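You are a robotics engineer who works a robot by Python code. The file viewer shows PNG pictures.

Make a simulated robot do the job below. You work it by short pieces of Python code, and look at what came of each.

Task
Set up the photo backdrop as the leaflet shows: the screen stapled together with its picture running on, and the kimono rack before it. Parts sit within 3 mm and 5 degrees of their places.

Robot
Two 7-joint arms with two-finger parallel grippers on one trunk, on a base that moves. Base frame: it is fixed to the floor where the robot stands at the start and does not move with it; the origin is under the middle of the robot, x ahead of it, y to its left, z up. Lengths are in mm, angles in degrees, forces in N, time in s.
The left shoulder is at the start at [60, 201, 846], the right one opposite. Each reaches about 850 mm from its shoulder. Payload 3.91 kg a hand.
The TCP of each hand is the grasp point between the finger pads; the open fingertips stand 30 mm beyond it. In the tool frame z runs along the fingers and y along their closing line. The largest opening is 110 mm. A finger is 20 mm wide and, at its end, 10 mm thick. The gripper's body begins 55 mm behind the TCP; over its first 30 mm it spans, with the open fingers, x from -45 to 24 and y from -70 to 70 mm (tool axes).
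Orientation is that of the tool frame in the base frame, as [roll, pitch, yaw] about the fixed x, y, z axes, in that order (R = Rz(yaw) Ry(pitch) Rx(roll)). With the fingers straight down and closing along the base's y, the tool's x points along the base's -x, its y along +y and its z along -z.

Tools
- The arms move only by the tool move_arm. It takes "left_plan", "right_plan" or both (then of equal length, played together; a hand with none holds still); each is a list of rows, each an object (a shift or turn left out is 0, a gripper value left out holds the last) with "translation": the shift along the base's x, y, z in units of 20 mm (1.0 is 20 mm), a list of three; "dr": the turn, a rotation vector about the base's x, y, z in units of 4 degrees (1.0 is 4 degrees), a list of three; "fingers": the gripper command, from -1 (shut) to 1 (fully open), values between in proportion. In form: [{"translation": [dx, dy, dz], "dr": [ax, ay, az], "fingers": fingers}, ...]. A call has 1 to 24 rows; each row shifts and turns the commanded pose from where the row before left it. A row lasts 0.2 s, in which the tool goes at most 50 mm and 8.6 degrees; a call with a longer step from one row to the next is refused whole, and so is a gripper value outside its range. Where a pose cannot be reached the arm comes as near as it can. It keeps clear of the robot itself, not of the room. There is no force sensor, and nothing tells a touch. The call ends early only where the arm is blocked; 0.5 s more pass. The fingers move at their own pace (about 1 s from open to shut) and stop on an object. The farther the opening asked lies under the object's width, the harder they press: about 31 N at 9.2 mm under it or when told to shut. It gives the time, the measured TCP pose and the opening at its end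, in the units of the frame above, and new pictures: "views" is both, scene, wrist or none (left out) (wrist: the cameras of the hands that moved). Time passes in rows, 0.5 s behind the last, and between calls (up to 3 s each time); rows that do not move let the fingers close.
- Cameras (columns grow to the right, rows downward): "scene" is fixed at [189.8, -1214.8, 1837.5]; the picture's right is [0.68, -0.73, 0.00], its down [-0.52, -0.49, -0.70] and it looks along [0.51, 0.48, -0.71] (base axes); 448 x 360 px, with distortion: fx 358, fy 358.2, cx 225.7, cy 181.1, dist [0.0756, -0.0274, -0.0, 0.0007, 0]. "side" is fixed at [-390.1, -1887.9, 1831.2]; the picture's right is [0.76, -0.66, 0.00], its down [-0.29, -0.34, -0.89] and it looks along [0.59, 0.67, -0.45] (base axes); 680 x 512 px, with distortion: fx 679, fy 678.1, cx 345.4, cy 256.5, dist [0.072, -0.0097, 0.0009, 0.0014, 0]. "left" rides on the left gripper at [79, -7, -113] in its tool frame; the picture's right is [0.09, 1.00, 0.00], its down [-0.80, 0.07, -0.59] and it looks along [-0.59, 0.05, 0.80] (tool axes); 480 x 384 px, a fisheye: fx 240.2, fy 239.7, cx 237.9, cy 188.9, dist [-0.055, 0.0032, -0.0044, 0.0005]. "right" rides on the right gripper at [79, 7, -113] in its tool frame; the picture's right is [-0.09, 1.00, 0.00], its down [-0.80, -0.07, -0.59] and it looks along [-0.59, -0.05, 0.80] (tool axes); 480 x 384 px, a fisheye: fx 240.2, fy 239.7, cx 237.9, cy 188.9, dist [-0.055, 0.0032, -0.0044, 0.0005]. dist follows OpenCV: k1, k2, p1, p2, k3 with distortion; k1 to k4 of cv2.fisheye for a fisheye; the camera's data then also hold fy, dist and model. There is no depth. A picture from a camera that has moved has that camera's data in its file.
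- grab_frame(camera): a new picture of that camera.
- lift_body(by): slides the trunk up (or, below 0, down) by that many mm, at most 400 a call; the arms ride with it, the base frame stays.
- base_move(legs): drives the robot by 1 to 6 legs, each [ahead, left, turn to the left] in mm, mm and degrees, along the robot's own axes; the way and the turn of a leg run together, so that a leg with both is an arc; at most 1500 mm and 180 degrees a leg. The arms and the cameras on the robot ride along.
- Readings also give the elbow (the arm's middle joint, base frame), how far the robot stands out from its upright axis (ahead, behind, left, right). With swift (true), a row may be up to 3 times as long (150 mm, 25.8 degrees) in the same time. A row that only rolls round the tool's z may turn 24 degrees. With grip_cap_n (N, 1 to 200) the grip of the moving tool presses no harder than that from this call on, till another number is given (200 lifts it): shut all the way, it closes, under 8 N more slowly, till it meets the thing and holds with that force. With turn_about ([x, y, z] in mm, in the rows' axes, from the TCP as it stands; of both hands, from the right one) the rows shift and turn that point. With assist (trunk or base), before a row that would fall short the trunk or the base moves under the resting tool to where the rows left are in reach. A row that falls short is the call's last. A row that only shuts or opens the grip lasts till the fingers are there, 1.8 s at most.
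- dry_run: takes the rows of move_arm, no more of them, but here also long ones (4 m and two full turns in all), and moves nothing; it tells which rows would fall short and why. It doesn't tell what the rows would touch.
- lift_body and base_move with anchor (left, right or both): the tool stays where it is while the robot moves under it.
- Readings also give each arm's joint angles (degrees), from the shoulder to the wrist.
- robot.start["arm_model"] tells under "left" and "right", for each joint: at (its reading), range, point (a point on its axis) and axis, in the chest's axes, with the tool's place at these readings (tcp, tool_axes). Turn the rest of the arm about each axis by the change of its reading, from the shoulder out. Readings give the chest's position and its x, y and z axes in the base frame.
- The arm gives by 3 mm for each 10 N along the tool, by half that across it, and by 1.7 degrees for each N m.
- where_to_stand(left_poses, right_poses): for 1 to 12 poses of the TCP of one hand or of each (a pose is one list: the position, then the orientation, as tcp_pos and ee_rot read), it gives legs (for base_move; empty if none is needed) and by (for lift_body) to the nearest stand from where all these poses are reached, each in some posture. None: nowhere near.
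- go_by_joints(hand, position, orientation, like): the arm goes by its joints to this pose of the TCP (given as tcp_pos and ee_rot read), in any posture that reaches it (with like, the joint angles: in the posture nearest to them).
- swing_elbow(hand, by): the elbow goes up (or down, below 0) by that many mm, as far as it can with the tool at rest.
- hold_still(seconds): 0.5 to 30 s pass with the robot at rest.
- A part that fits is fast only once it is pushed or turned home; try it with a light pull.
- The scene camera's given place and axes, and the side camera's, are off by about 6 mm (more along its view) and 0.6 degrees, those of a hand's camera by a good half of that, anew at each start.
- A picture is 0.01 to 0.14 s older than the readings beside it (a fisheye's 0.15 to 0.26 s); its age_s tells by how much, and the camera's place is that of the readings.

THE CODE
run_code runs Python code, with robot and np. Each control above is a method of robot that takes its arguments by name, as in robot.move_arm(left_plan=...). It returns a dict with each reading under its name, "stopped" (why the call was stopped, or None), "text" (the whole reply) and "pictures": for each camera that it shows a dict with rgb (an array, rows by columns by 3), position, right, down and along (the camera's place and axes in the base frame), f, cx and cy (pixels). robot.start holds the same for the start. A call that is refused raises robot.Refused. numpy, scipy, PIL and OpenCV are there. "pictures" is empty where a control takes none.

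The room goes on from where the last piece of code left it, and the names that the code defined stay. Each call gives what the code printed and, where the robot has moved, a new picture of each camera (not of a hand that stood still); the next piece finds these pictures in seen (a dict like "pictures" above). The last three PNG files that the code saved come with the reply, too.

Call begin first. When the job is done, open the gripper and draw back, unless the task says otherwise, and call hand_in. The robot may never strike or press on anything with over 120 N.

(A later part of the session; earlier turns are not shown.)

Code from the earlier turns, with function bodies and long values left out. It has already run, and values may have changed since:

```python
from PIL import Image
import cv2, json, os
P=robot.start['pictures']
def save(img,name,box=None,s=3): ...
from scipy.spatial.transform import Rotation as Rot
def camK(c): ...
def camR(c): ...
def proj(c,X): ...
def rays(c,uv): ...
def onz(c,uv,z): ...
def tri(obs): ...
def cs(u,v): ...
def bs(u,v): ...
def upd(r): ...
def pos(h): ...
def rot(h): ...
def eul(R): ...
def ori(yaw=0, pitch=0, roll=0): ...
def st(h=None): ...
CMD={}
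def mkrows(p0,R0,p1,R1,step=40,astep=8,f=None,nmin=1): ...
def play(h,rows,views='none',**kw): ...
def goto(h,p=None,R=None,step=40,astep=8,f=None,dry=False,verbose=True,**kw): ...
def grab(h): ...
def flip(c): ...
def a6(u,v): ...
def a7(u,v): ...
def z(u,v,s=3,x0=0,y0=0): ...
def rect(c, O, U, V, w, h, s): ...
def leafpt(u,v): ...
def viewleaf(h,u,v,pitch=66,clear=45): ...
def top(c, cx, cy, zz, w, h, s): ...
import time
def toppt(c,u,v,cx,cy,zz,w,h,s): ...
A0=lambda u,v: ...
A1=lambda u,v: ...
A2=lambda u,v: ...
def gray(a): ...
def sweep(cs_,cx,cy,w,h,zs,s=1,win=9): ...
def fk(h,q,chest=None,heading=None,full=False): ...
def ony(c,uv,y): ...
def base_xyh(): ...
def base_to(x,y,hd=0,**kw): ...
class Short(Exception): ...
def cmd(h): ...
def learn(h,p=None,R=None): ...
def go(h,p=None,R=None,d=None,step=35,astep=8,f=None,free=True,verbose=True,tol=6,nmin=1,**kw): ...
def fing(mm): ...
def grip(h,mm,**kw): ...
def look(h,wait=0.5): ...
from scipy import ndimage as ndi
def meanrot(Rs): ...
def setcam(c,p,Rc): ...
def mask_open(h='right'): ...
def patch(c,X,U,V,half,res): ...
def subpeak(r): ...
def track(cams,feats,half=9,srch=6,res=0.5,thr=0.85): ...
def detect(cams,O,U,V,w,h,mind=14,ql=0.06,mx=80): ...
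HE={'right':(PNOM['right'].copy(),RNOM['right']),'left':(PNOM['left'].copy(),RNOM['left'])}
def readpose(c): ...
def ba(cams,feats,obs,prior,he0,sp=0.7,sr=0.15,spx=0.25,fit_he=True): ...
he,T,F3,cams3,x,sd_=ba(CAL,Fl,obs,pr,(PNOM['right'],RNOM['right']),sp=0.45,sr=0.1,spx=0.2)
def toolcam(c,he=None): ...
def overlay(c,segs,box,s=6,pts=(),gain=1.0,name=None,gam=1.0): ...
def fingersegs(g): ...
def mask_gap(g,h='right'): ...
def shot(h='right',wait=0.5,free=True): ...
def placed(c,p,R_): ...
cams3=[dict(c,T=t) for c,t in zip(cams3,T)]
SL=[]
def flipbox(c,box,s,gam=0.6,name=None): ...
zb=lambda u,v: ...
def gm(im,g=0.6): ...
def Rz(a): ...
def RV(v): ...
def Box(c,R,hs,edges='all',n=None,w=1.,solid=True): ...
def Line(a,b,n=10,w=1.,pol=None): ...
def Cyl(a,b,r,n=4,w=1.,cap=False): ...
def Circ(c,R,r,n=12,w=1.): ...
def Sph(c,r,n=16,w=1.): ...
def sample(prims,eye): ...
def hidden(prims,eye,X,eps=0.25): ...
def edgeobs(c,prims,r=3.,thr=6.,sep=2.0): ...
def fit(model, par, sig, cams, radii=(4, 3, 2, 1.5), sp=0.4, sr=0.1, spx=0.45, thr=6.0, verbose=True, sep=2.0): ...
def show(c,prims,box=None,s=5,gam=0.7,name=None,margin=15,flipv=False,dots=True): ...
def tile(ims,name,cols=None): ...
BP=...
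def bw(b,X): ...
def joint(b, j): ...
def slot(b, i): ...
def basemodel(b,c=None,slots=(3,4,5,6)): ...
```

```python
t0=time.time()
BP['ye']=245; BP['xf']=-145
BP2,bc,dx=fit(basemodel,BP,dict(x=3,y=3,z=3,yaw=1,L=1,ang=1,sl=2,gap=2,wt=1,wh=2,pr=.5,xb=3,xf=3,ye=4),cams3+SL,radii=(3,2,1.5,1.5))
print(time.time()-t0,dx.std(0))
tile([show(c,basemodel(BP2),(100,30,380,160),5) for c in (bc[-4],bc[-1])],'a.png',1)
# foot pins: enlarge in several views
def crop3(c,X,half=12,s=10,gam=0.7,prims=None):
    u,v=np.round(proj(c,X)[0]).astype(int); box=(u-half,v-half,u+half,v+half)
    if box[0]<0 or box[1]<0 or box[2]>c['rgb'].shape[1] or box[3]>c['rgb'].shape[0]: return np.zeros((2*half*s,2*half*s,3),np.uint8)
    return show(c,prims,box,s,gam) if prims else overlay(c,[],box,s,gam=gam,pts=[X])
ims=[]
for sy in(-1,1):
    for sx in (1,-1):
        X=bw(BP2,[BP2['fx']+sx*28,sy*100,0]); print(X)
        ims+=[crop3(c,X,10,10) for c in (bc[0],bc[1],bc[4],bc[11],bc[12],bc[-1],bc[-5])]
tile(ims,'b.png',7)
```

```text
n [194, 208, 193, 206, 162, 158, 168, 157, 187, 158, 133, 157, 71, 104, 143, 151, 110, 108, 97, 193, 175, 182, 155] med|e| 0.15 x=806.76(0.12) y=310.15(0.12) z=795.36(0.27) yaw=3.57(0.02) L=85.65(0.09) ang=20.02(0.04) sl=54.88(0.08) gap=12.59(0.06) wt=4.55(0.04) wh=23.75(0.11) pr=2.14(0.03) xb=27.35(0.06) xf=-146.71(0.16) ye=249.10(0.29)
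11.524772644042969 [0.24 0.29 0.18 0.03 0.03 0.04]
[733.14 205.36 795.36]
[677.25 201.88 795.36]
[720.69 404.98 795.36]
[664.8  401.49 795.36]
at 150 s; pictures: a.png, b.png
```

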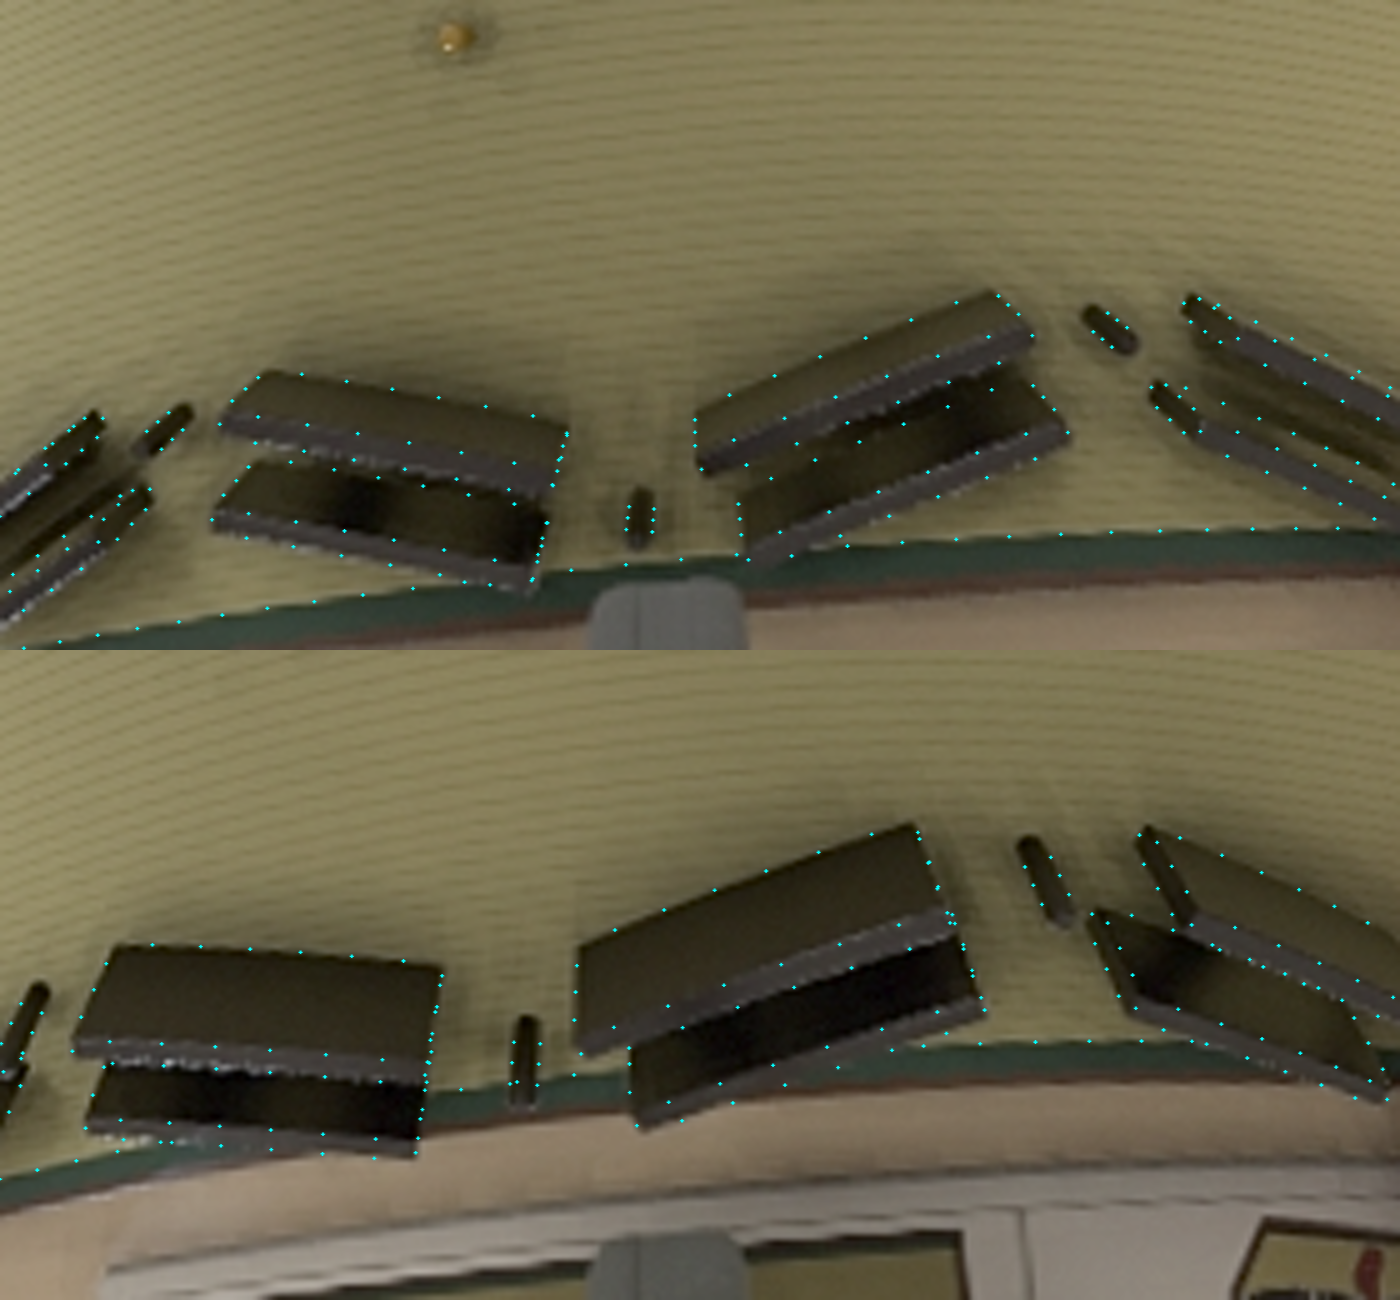

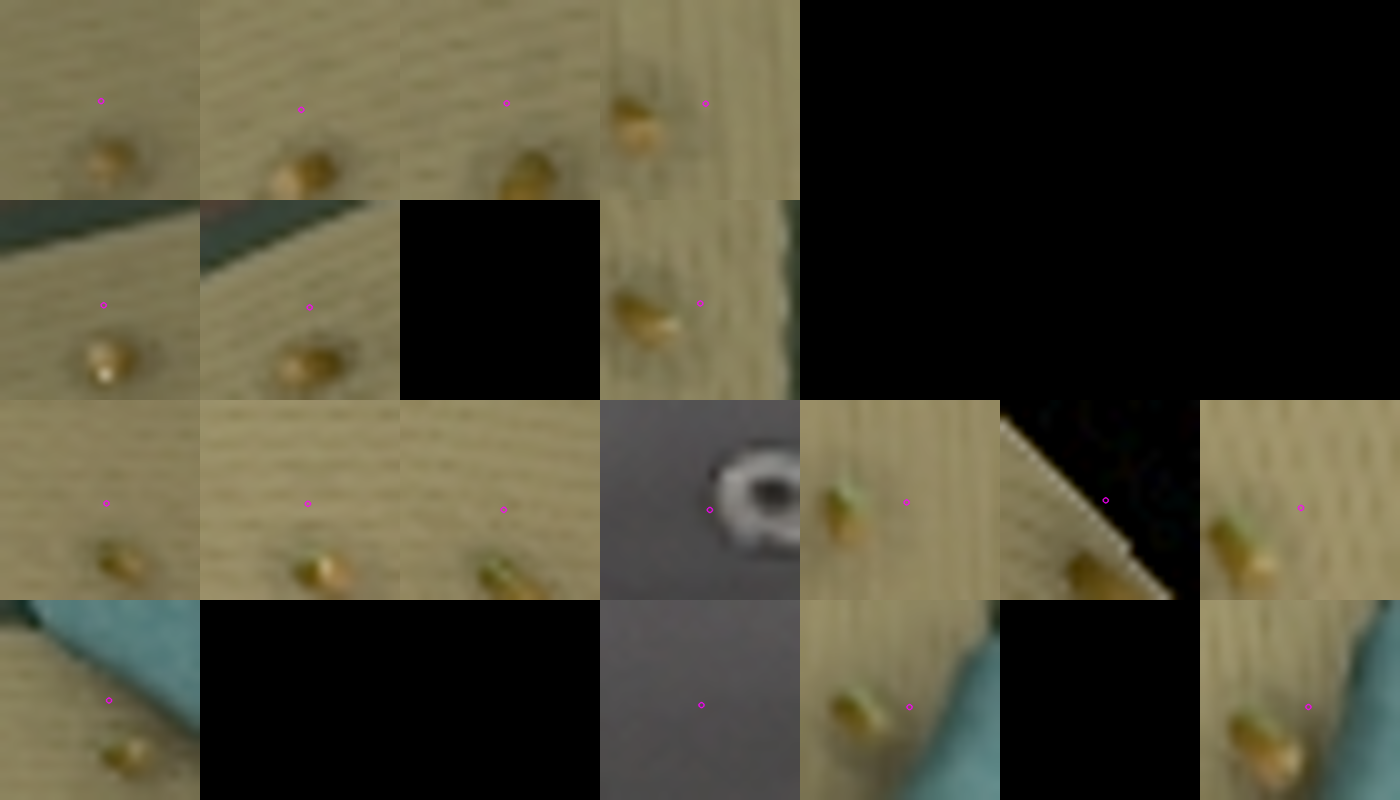

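```python
BP=BP2; BP['fx']=-100.
def probe(h,zmin,dz=1.5,thr=2.3,n=2):
    out=[];k=0
    while cmd(h)['p'][2]>zmin:
        e=go(h,d=[0,0,-dz],free=False,verbose=False); out.append((round(cmd(h)['p'][2],1),round(pos(h)[2],1)))
        if e[2]>thr:
            k+=1
            if k>=n: break
    return out
go('right',[720,300,900],ori(3,0)); go('right',[720,300,833]); print(probe('right',819)); go('right',d=[0,0,80],free=False); print(pos('right')-cmd('right')['p'])
go('right',[765,480,900],ori(40,0)); print(probe('right',833,dz=10)); print(probe('right',820)); c=look('right'); go('right',d=[0,0,90],free=False); st('right')
save(c['rgb'][:230],'a.png',s=2)
```

```text
right cmd [720. 300. 900.] err [-2.1 -0.5  0.1] rerr [-0.2   0.09  0.  ] gap 0.0 q4 112.9
right cmd [720. 300. 833.] err [0.6 1.4 0.2] rerr [-0.18  0.18  0.  ] gap 0.0 q4 110.3
[(np.float64(831.5), np.float64(831.7)), (np.float64(830.0), np.float64(829.8)), (np.float64(828.5), np.float64(828.9)), (np.float64(827.0), np.float64(826.4)), (np.float64(825.5), np.float64(826.7)), (np.float64(824.0), np.float64(826.7)), (np.float64(822.5), np.float64(826.7))]
right cmd [720.08 300.18 902.52] err [-1.28 -1.07 -2.02] rerr [-0.06  0.06  0.  ] gap 0.0 q4 112.8
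[-1.28 -1.07 -2.02]
right cmd [765. 480. 900.] err [-1.5  1.4 -0.3] rerr [-0.22 -0.05  0.1 ] gap 0.0 q4 75.3
[(np.float64(890.0), np.float64(888.7)), (np.float64(880.0), np.float64(877.9)), (np.float64(870.0), np.float64(870.8)), (np.float64(860.0), np.float64(859.4)), (np.float64(850.0), np.float64(848.9)), (np.float64(840.0), np.float64(839.7)), (np.float64(830.0), np.float64(829.0))]
[(np.float64(828.5), np.float64(828.0)), (np.float64(827.0), np.float64(827.0)), (np.float64(825.5), np.float64(825.4)), (np.float64(824.0), np.float64(825.4)), (np.float64(822.5), np.float64(825.4)), (np.float64(821.0), np.float64(825.4))]
right cmd [764.81 480.18 910.96] err [ 0.09 -2.28  0.64] rerr [ 0.01 -0.13  0.09] gap 0.0 q4 76.0
right pos [764.9 477.9 911.6] rot [-179.9, 0.1, -139.9] gap 0.0 q [-10.4, 64.9, 18.7, 76.0, -44.3, 57.0, 35.0] elb [691.9, 226.7, 1288.2]
base [281.3, 252.6, 25.1] chest [284.5, 252.8, 1133.0] out [587.0, 287.0, 409.0, 287.0] t 166.3
at 166 s; pictures: scene, right, side, a.png
```

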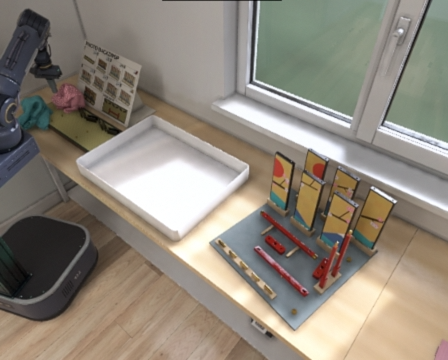

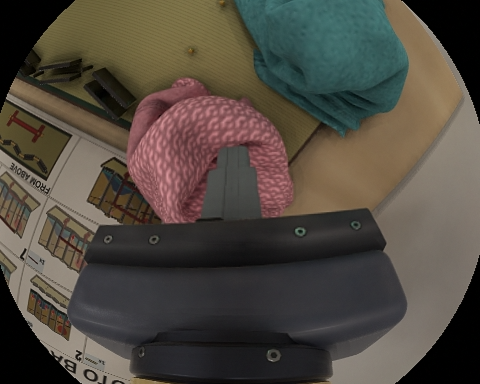

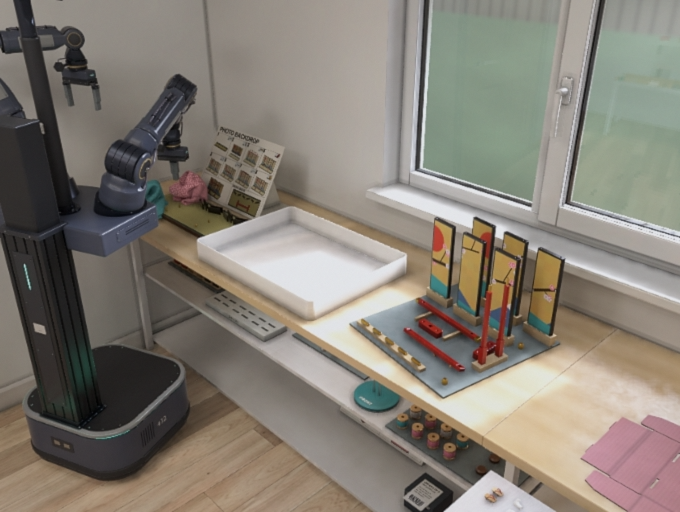

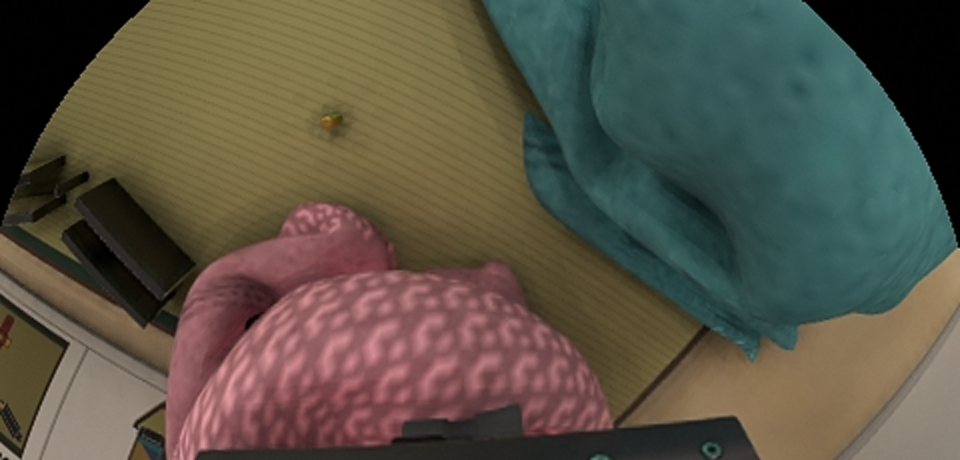

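```python
go('right',[740,300,1100],ori(40,0)); go('right',[690,60,1270],ori(25,0))
def drive(pts,hd=25):
    b=base_xyh(); legs=[]; cur=b[:2].copy()
    for p in pts:
        d=Rz(-b[2])@np.r_[np.array(p)-cur,0]; legs.append([float(d[0]),float(d[1]),0]); cur=np.array(p,float)
    if abs(hd-b[2])>1.5: legs.append([0,0,float(hd-b[2])])
    r=upd(robot.base_move(legs=legs)); CMD.clear(); print('base',base_xyh(),'chest',r['chest position'])
    if r.get('stopped'): raise Short()
drive([(255,150),(270,-780)]); st()
M0=shot(); save(M0['rgb'][:230],'a.png',s=3)
```

```text
right cmd [ 740.  300. 1100.] err [0.3 2.4 0.7] rerr [ 0.13 -0.15 -0.1 ] gap 0.0 q4 101.1
right cmd [ 690.   60. 1270.] err [-2.   0.5  2.2] rerr [0.14 0.18 0.1 ] gap 0.0 q4 95.9
base [ 259.6 -772.9   25.2] chest [262.2, -772.5, 1134.8]
left pos [ 450.7 -516.3 1239.7] rot [179.9, -0.1, -155.1] gap 109.7 q [-26.0, -6.8, 7.8, 108.0, -15.7, 90.1, 35.0] elb [138.4, -461.3, 1446.1]
right pos [ 666.4 -964.1 1272.2] rot [-179.9, 0.1, -155.0] gap 0.0 q [21.4, -14.6, 12.1, 96.1, -16.7, 94.5, -11.4] elb [364.3, -1037.0, 1452.6]
base [259.6, -772.9, 25.2] chest [262.2, -772.5, 1134.8] out [332.0, 287.0, 408.0, 402.0] t 176.4
at 177 s; pictures: scene, right, left, side, a.png
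```

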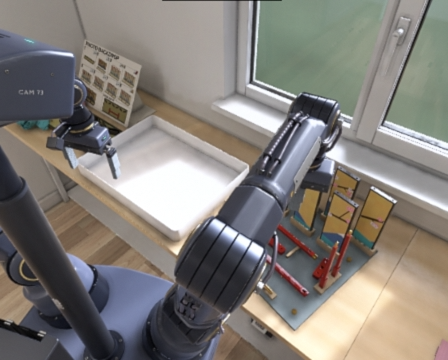

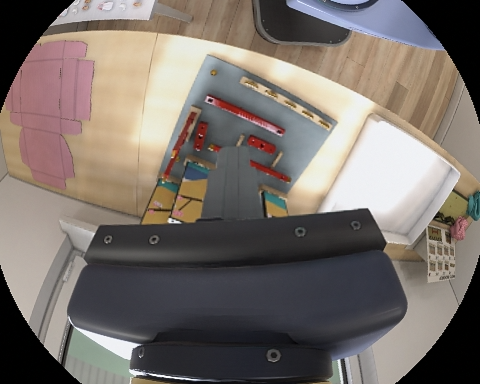

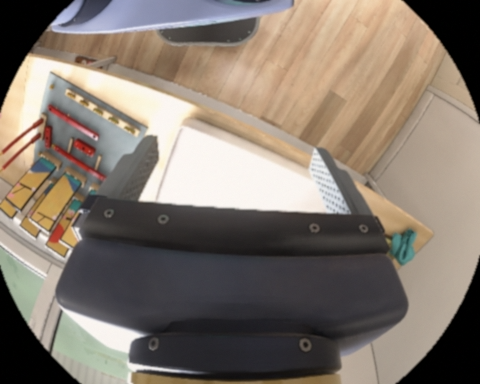

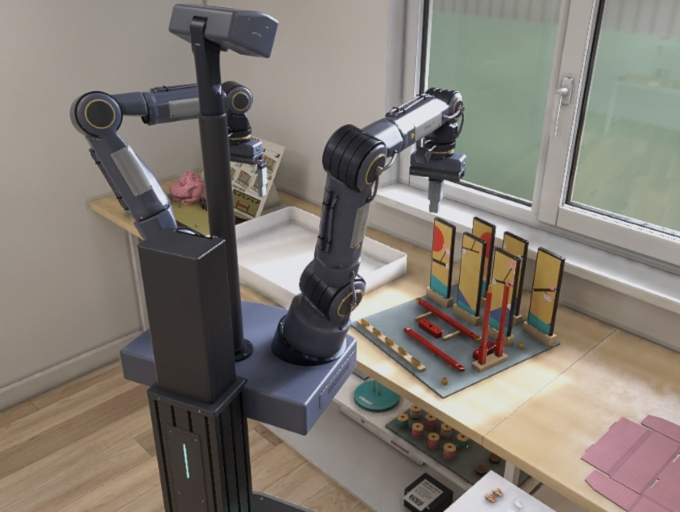

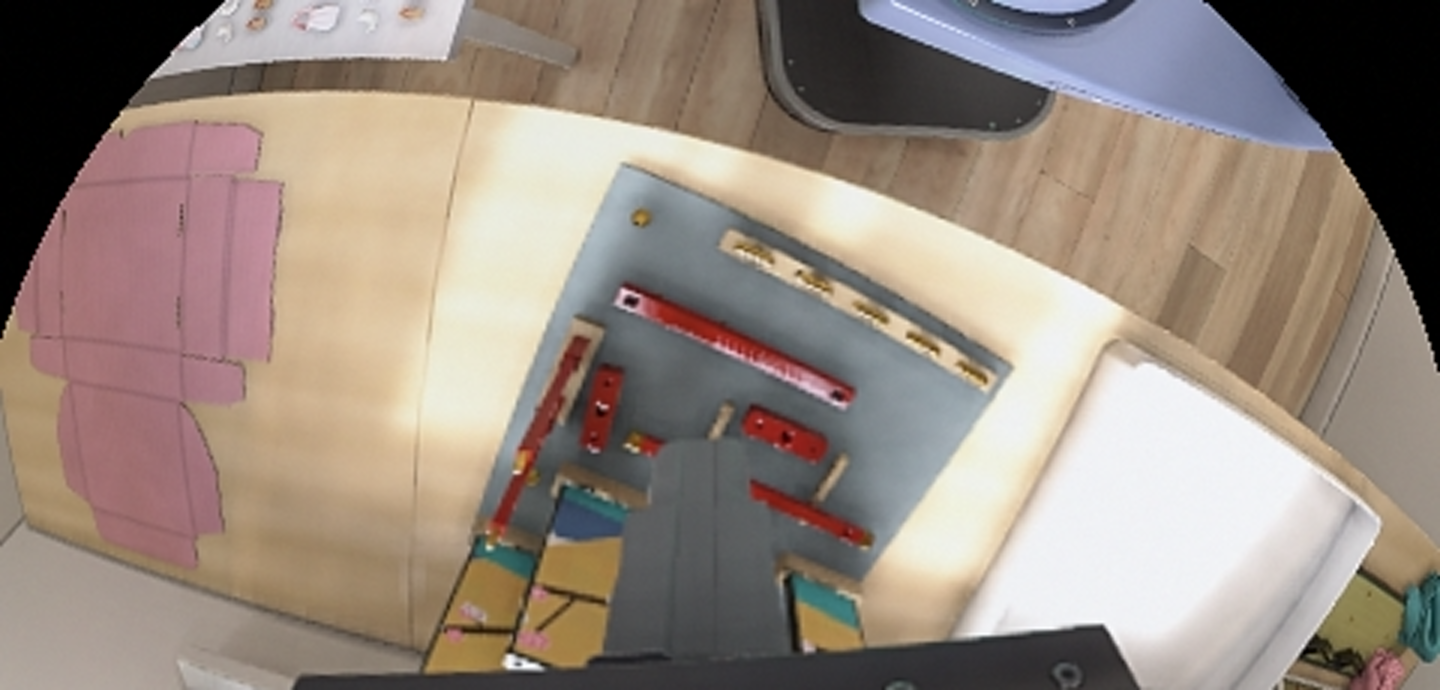

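```python
drive([(390,-800)])
MP=[]
for p,a in [([900,-880,1150],(-6,20,0)),([960,-780,1120],(-6,15,0)),([960,-960,1120],(-6,15,0)),([1010,-870,1130],(-6,0,0)),([1000,-860,1130],(60,0,0)),([1000,-960,1130],(84,0,0)),([1010,-760,1130],(84,0,0))]:
    go('right',p,ori(*a)); MP.append(shot())
for c,nm in zip([MP[0],MP[3],MP[5]],'abc'): save(c['rgb'][:230][::-1,::-1],nm+'.png',s=3)
```

```text
base [ 392.1 -803.6   24.9] chest [392.0, -797.4, 1134.1]
right cmd [ 900. -880. 1150.] err [-2.3 -1.   1.3] rerr [ 0.17 -0.22  0.07] gap 0.0 q4 110.0
right cmd [ 960. -780. 1120.] err [-0.1  0.9 -0.3] rerr [-0.38  0.04 -0.  ] gap 0.0 q4 90.6
right cmd [ 960. -960. 1120.] err [0.8 1.3 1.5] rerr [-0.3  -0.07  0.02] gap 0.0 q4 99.6
right cmd [1010. -870. 1130.] err [-1.7 -1.8 -1.9] rerr [ 0.02  0.2  -0.  ] gap 0.0 q4 72.2
right cmd [1000. -860. 1130.] err [ 1.6  0.9 -0.5] rerr [ 0.03  0.45 -0.  ] gap 0.0 q4 73.5
right cmd [1000. -960. 1130.] err [-0.2 -0.4 -0.5] rerr [-0.38  0.24  0.2 ] gap 0.0 q4 76.4
right cmd [1010. -760. 1130.] err [ 1.3  0.8 -1.6] rerr [-0.11 -0.09  0.1 ] gap 0.0 q4 62.6
at 194 s; pictures: scene, right, left, side, a.png, b.png, c.png
```

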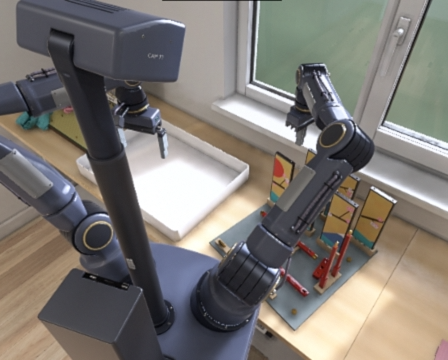

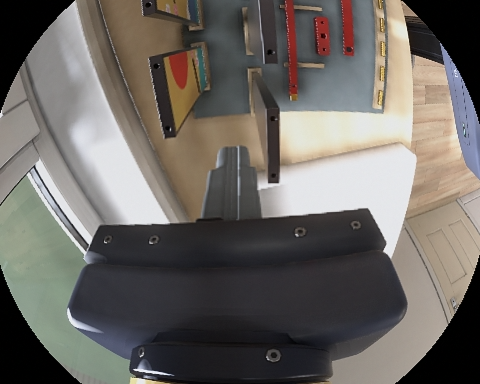

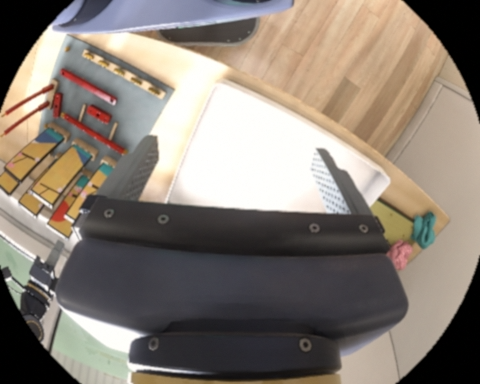

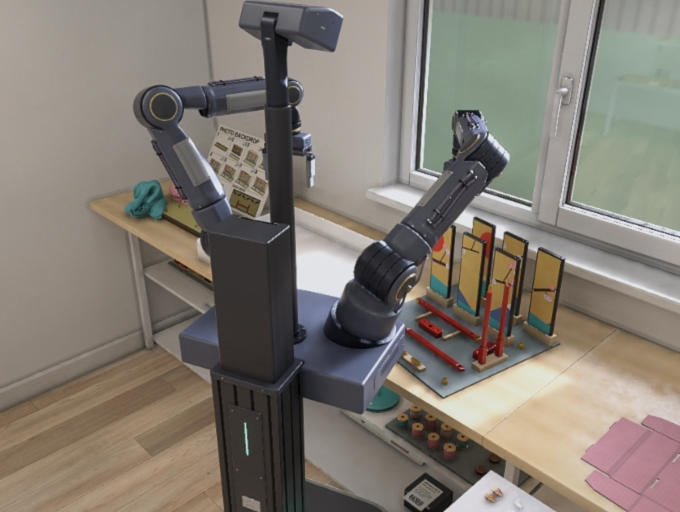

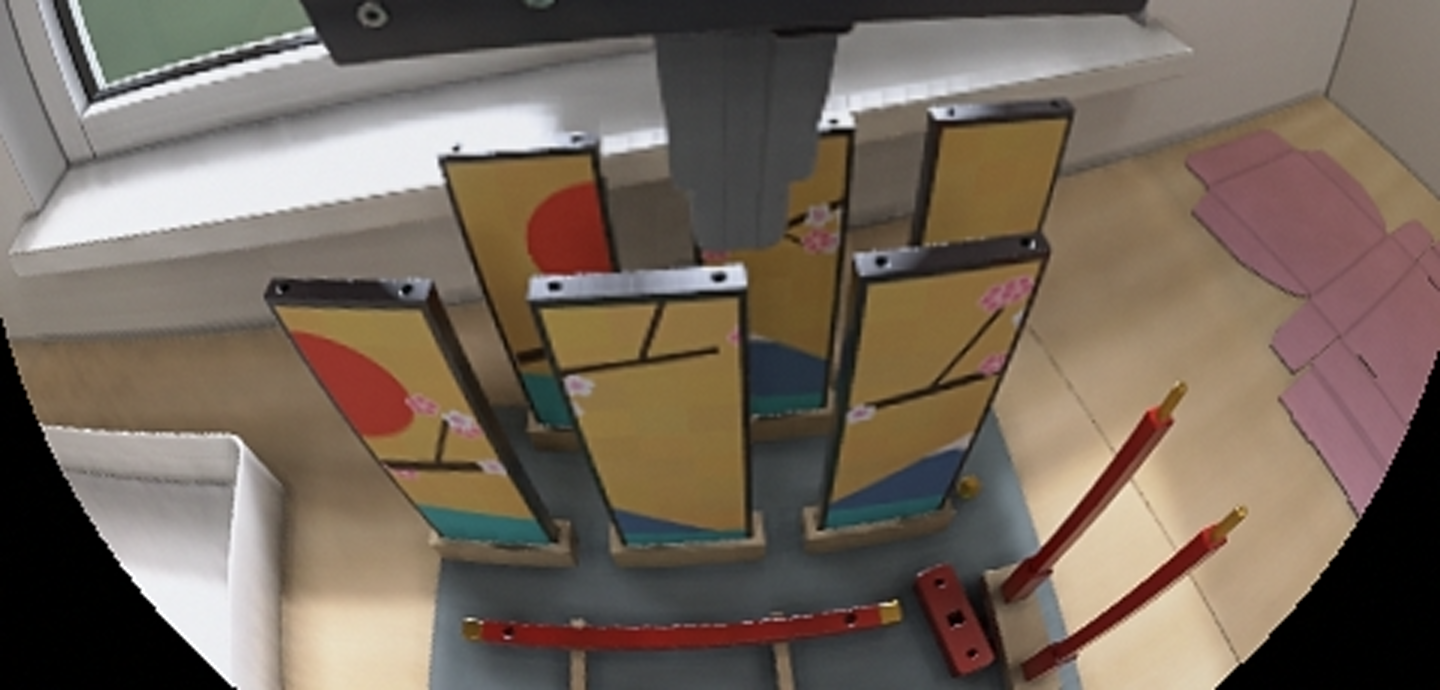

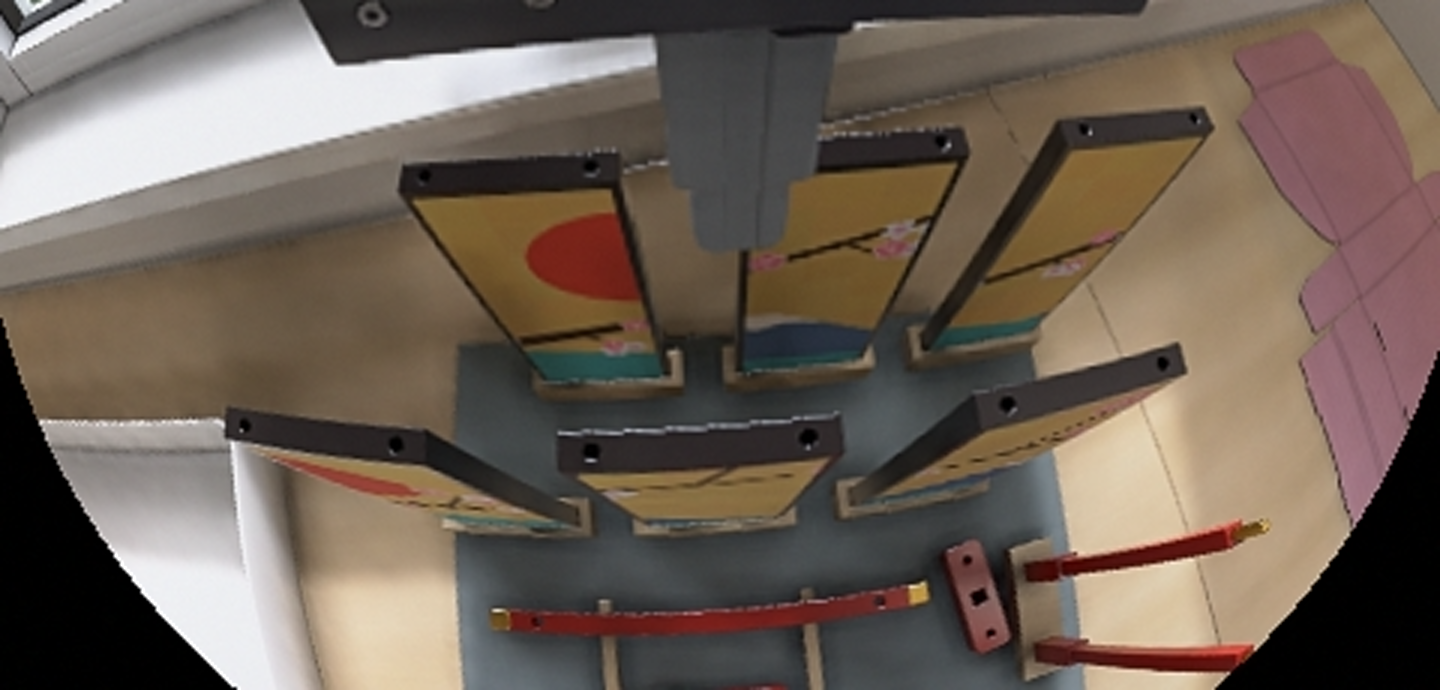

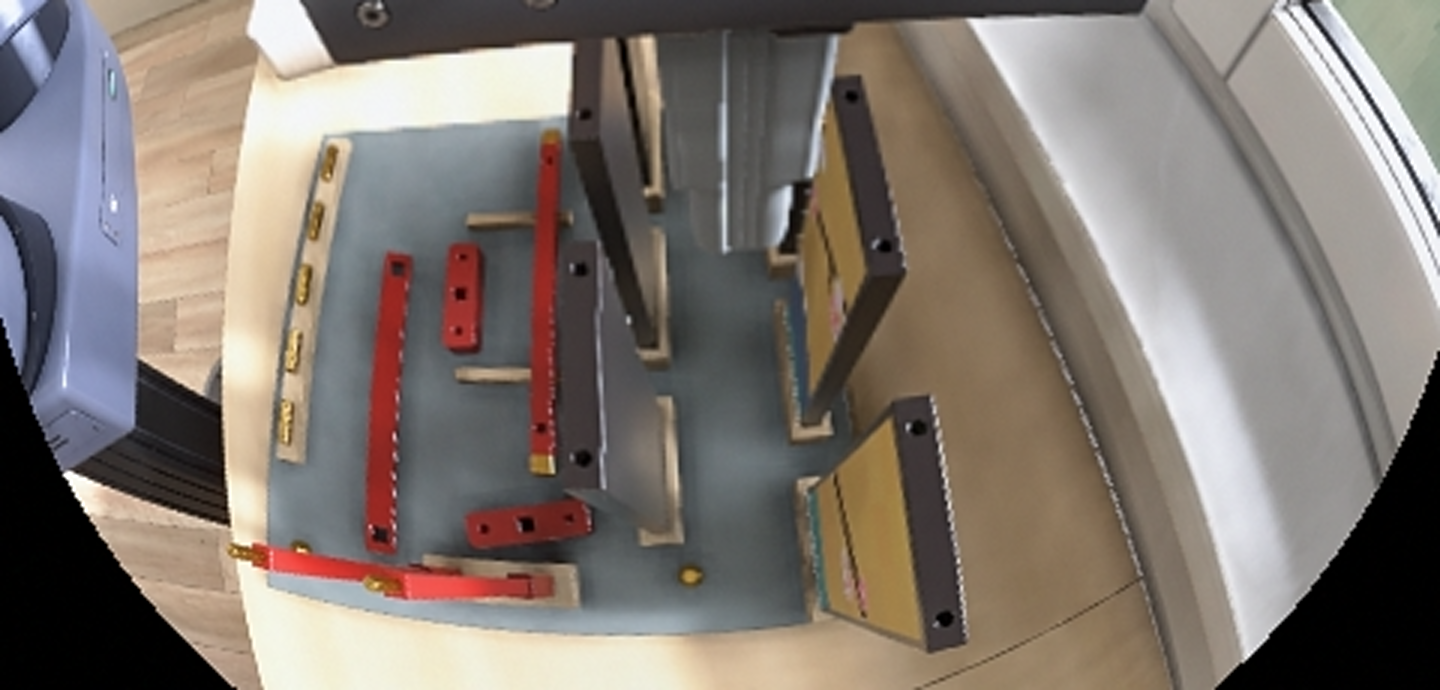

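```python
def zf(u,v,s=3,H=230): return (479-((u+.5)/s-.5),H-1-((v+.5)/s-.5))
a,b,c_=MP[0],MP[3],MP[5]
HL={2:[[(a,zf(282,288)),(b,zf(245,425))],[(a,zf(407,289)),(b,zf(396,443))]],
6:[[(a,zf(554,287)),(b,zf(591,452))],[(a,zf(718,277)),(b,zf(809,437))]],
4:[[(a,zf(881,261)),(b,zf(1008,403)),(c_,zf(581,268))],[(a,zf(1027,243)),(b,zf(1163,362)),(c_,zf(583,457))]],
1:[[(a,zf(457,148)),(b,zf(424,176))],[(a,zf(577,138)),(b,zf(590,166))]],
5:[[(c_,zf(851,95))],[(a,zf(836,121)),(b,zf(943,141)),(c_,zf(882,245))]],
3:[[(a,zf(951,113)),(b,zf(1085,130)),(c_,zf(918,427))],[(a,zf(1053,106)),(b,zf(1196,118)),(c_,zf(944,619))]]}
PM=dict(w=80.,t=12.,h=250.,hd=29.,hr=2.7)
for k,(l,r_) in HL.items():
    Xr,e=tri(r_); Xl=tri(l)[0] if len(l)>1 else onz(l[0][0],l[0][1],Xr[2])[0]
    d=Xl-Xr; yaw=np.degrees(np.arctan2(-d[0],d[1])); C=(Xl+Xr)/2; print(k,C,np.linalg.norm(d),yaw,e)
    PM.update({f'x{k}':C[0],f'y{k}':C[1],f'z{k}':C[2],f'a{k}':yaw,f'r{k}':0.,f'p{k}':0.})
def panelpose(p,k): return np.array([p[f'x{k}'],p[f'y{k}'],p[f'z{k}']]),Rz(p[f'a{k}'])@RV([p[f'r{k}'],p[f'p{k}'],0])
def panelprims(C,R_,p,low=30,holes=True,w=1.,n=(1,5,8)):
    # C: middle of the top face; x = normal (towards the back), y = along the width (to the left)
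    hh=p['h']-low; b=Box(C+R_@[0,0,-hh/2],R_,[p['t']/2,p['w']/2,hh/2],edges='sil',n=n,w=w); b['nobottom']=low>0
    pr=[b]
    if holes:
        for s_ in(-1,1): pr.append(Circ(C+R_@[0,s_*p['hd'],0],R_,p['hr'],n=8,w=0.7*w))
    return pr
ONMAT=[1,2,3,4,5,6]
def matmodel(p,c=None):
    pr=[]
    for k in ONMAT: pr+=panelprims(*panelpose(p,k),p)
    return pr
tile([show(c,matmodel(PM),(20,10,440,220),3) for c in (MP[3],MP[5])],'a.png',1)
```

```text
2 [ 980.14 -733.67 1046.22] 60.946723487811845 -6.102213470217366 [[0.7, 0.1], [-0.9, 0.0]]
6 [ 966.04 -853.13 1046.45] 59.9927181541752 -6.383383371410371 [[0.4, -0.1], [-0.6, 0.2]]
4 [ 952.34 -972.33 1046.71] 60.06270163110912 -6.665719618348146 [[0.7, 0.1], [-0.5, -0.3], [-0.2, -0.4]]
1 [1067.4  -804.54 1046.4 ] 60.27818239796066 -6.865650396070162 [[0.7, -0.1], [-0.9, 0.1]]
5 [1052.28 -924.11 1047.5 ] 59.986441882643845 -7.005564047132302 [[0.9, 0.2], [-1.0, -0.5], [-0.4, -0.3]]
3 [ 1039.01 -1042.32  1046.72] 59.51425327494159 -6.560150614216979 [[-0.3, 0.4], [0.3, -0.6], [-0.4, 0.2]]
at 194 s; pictures: a.png
```

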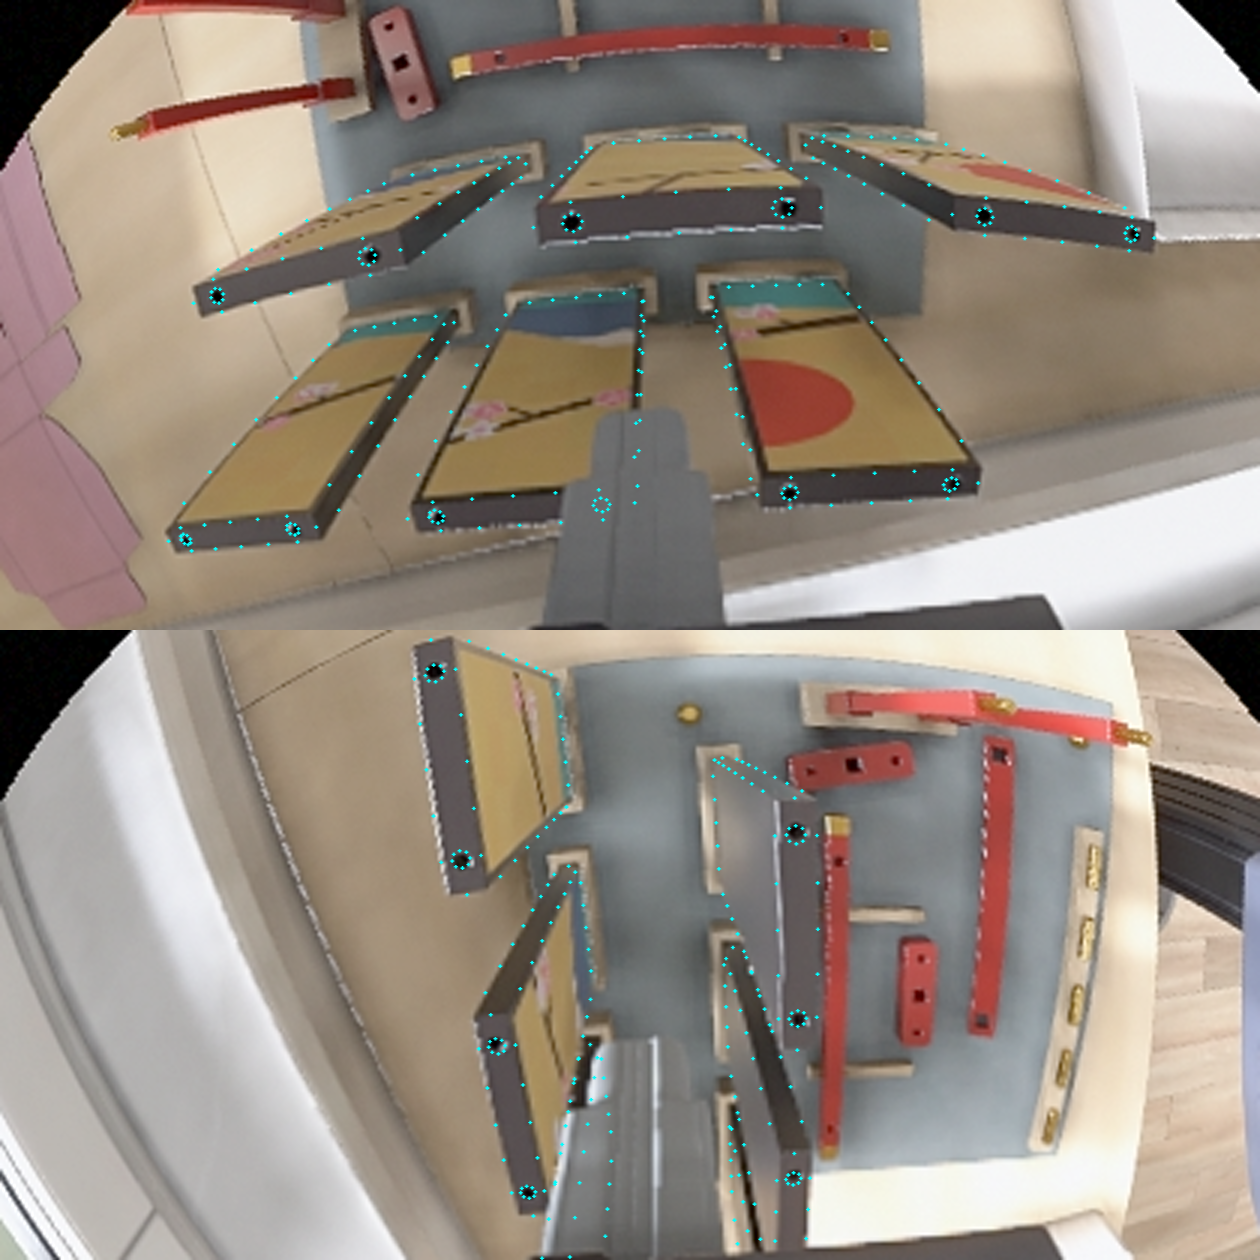

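```python
def panelprims(C,R_,p,low=30,holes=True,w=1.,n=(1,5,8),eye=None):
    hh=p['h']-low; b=Box(C+R_@[0,0,-hh/2],R_,[p['t']/2,p['w']/2,hh/2],edges='sil',n=n,w=w); b['nobottom']=low>0
    pr=[b]
    if holes:
        for s_ in(-1,1): pr.append(Circ(C+R_@[0,s_*p['hd'],0],R_,p['hr'],n=8,w=0.7*w))
    f=lambda y,zz:C+R_@[-p['t']/2,y,zz]; yb=p['w']/2-p['bd']
    pr+=[Line(f(yb,-8),f(yb,-hh+30),n[2],w=w),Line(f(-yb,-8),f(-yb,-hh+30),n[2],w=w),Line(f(yb-4,-p['bt']),f(-yb+4,-p['bt']),n[1],w=w)]
    return pr
PM.update(bd=2.5,bt=3.,hd=30.,hr=2.4,h=258.)
sig=dict(w=2,t=1,hd=1,hr=.5,bd=1,bt=2)
for k in ONMAT: sig.update({f'x{k}':2,f'y{k}':2,f'z{k}':2,f'a{k}':1,f'r{k}':.3,f'p{k}':.3})
t0=time.time(); PM2,mc,dx=fit(matmodel,PM,sig,MP,radii=(2.5,2,1.5)); print(time.time()-t0); print(dx)
tile([show(c,matmodel(PM2),(20,10,440,220),3) for c in (mc[0],mc[6])],'a.png',1)
tile([crop3(mc[3],panelpose(PM2,6)[0]+[3,30,0],16,12,prims=matmodel(PM2),gam=0.5),crop3(mc[3],panelpose(PM2,6)[0]+[-3,-30,0],16,12,gam=0.5),crop3(mc[5],panelpose(PM2,3)[0]+[3,30,0],16,12,gam=0.5)],'b.png')
```

```text
n [198, 220, 231, 232, 140, 113, 116] med|e| 0.16 w=79.02(0.15) t=11.39(0.09) hd=29.89(0.06) hr=2.07(0.03) bd=3.41(0.07) bt=5.24(0.14) x1=1066.73(0.33) y1=-804.49(0.23) z1=1046.65(0.41) a1=-6.65(0.20) r1=-0.08(0.09) p1=-0.03(0.16) x2=979.48(0.23) y2=-734.18(0.28) z2=1046.71(0.35) a2=-6.50(0.14) r2=-0.05(0.09) p2=-0.01(0.08) x3=1039.18(0.30) y3=-1041.97(0.30) z3=1046.77(0.39) a3=-6.37(0.19) r3=-0.02(0.14) p3=0.02(0.16) x4=952.26(0.20) y4=-971.95(0.22) z4=1046.44(0.33) a4=-6.52(0.15) r4=-0.02(0.08) p4=0.04(0.10) x5=1052.86(0.28) y5=-923.36(0.20) z5=1046.84(0.37) a5=-6.72(0.19) r5=-0.04(0.09) p5=-0.04(0.13) x6=965.77(0.19) y6=-853.16(0.18) z6=1046.82(0.32) a6=-6.64(0.14) r6=0.03(0.08) p6=-0.01(0.13)
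6.23421311378479
[[-0.03  0.49 -0.21  0.08 -0.02  0.01]
 [ 0.06 -0.18  0.14 -0.06 -0.03  0.03]
 [-0.28  0.12 -0.53  0.05  0.02  0.03]
 [-0.34 -0.56 -0.39 -0.01 -0.02 -0.01]
 [ 0.35 -0.32  0.39 -0.06  0.03 -0.02]
 [ 0.29  0.22  0.49  0.02  0.    0.02]
 [-0.01  0.2   0.11 -0.04  0.05 -0.  ]]
at 194 s; pictures: a.png, b.png
```

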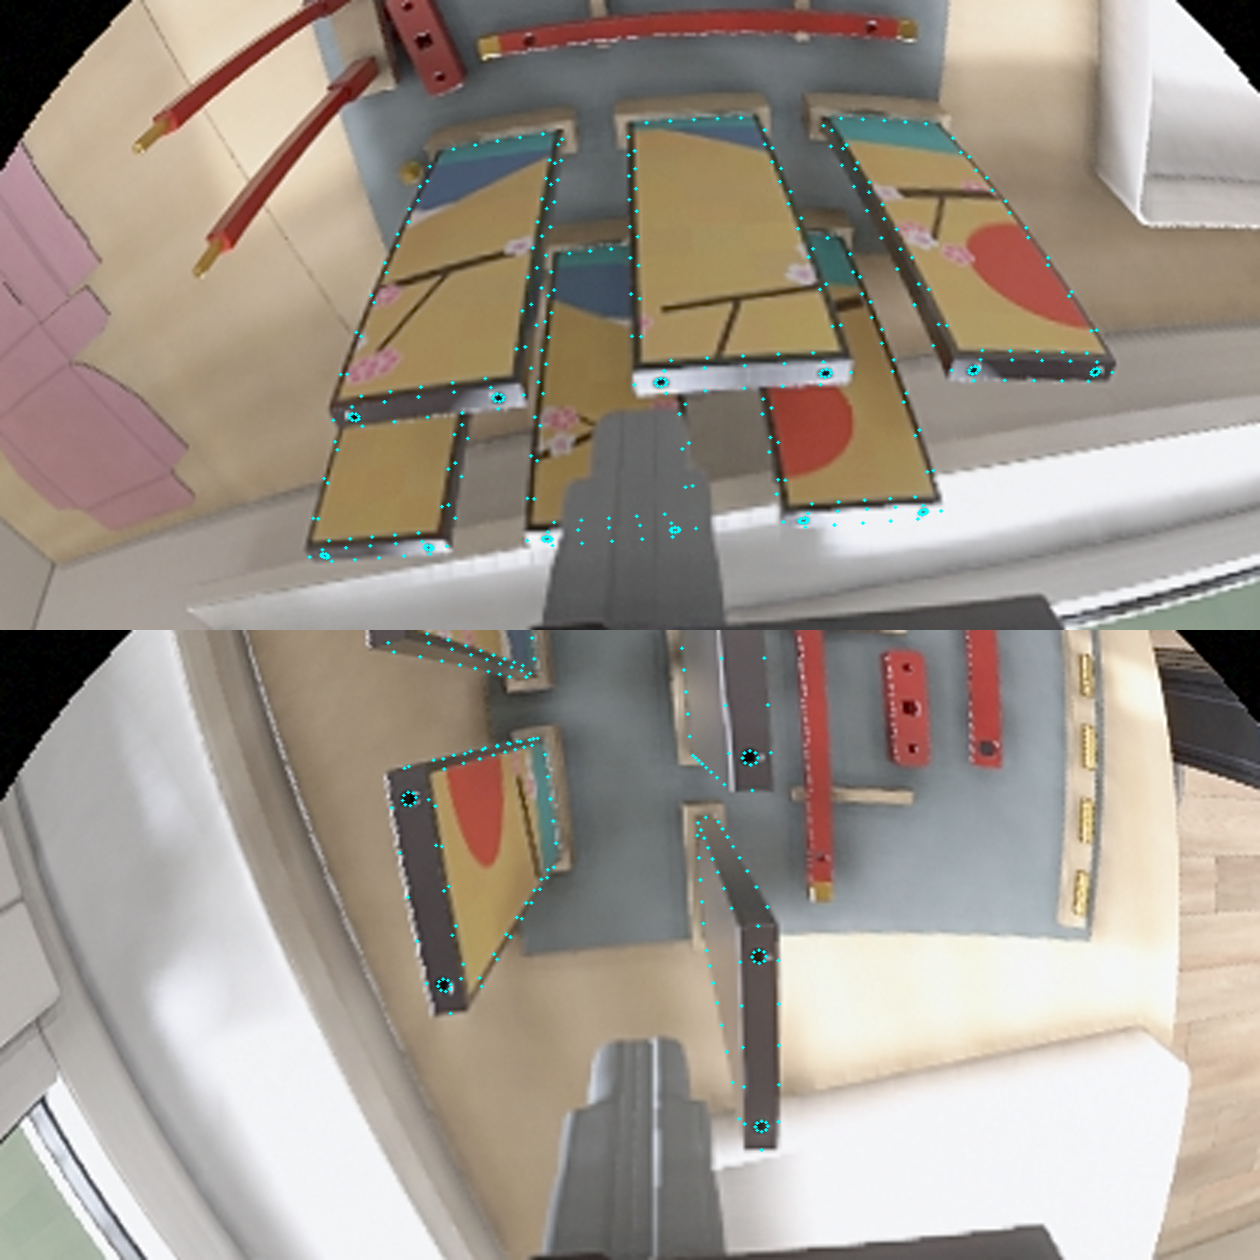

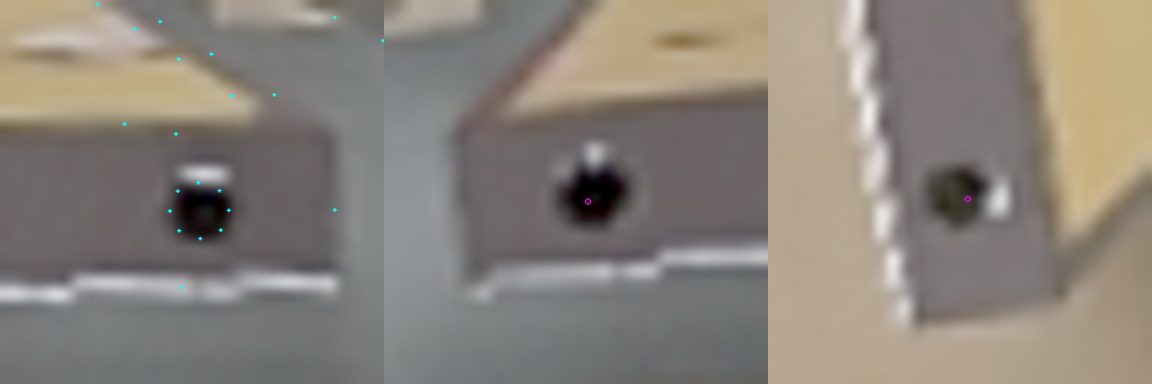

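```python
PM=PM2
grip('right',34,grip_cap_n=200)
def panel_above(k):
    C,R_=panelpose(PM,k); R=ori(90+PM[f'a{k}'])
    go('right',[C[0],C[1],max(cmd('right')['p'][2],1130)],R); go('right',C+[0,0,48],R)
    c=shot()
    mdl=lambda p,cc:panelprims(*panelpose(p,k),p)
    p2,cc,_=fit(mdl,PM,{f'x{k}':2,f'y{k}':2,f'a{k}':.5},[c],radii=(3,2,1.5),sp=0.01,sr=0.01)
    C2=panelpose(p2,k)[0]; print('seen-model',C2-C,'tcp',c['T'][0]-cmd('right')['p'])
    return (C+C2)/2,ori(90+(p2[f'a{k}']+PM[f'a{k}'])/2),show(cc[0],mdl(p2,0),(170,20,310,220),4)
C,R,im=panel_above(3)
go('right',C+[0,0,25],R,step=15); c1=shot()
go('right',C+[0,0,-10],R,step=15); c2=shot()
mdl=lambda p,cc:panelprims(*panelpose(p,3),p)
tile([im,show(c1,mdl(PM,0),(170,20,310,220),4),show(c2,mdl(PM,0),(170,20,310,220),4)],'a.png')
```

```text
right cmd [ 1039.18 -1041.97  1130.  ] err [0.12 0.97 0.8 ] rerr [ 0.11  0.09 -0.23] gap 33.8 q4 63.1
right cmd [ 1039.18 -1041.97  1094.77] err [ 1.22  1.07 -0.27] rerr [ 0.01  0.1  -0.23] gap 33.8 q4 66.9
n [28] med|e| 0.31 x3=1038.96(0.13) y3=-1041.88(0.19) a3=-6.48(0.22)
seen-model [-0.23  0.09  0.  ] tcp [ 0.66  0.11 -0.15]
right cmd [ 1039.07 -1041.92  1071.77] err [-0.37 -0.78 -0.77] rerr [ 0.01  0.1  -0.18] gap 33.8 q4 69.3
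right cmd [ 1039.07 -1041.92  1036.77] err [-0.97 -1.18 -1.97] rerr [ 0.01  0.1  -0.18] gap 33.8 q4 71.9
at 201 s; pictures: scene, right, side, a.png
```

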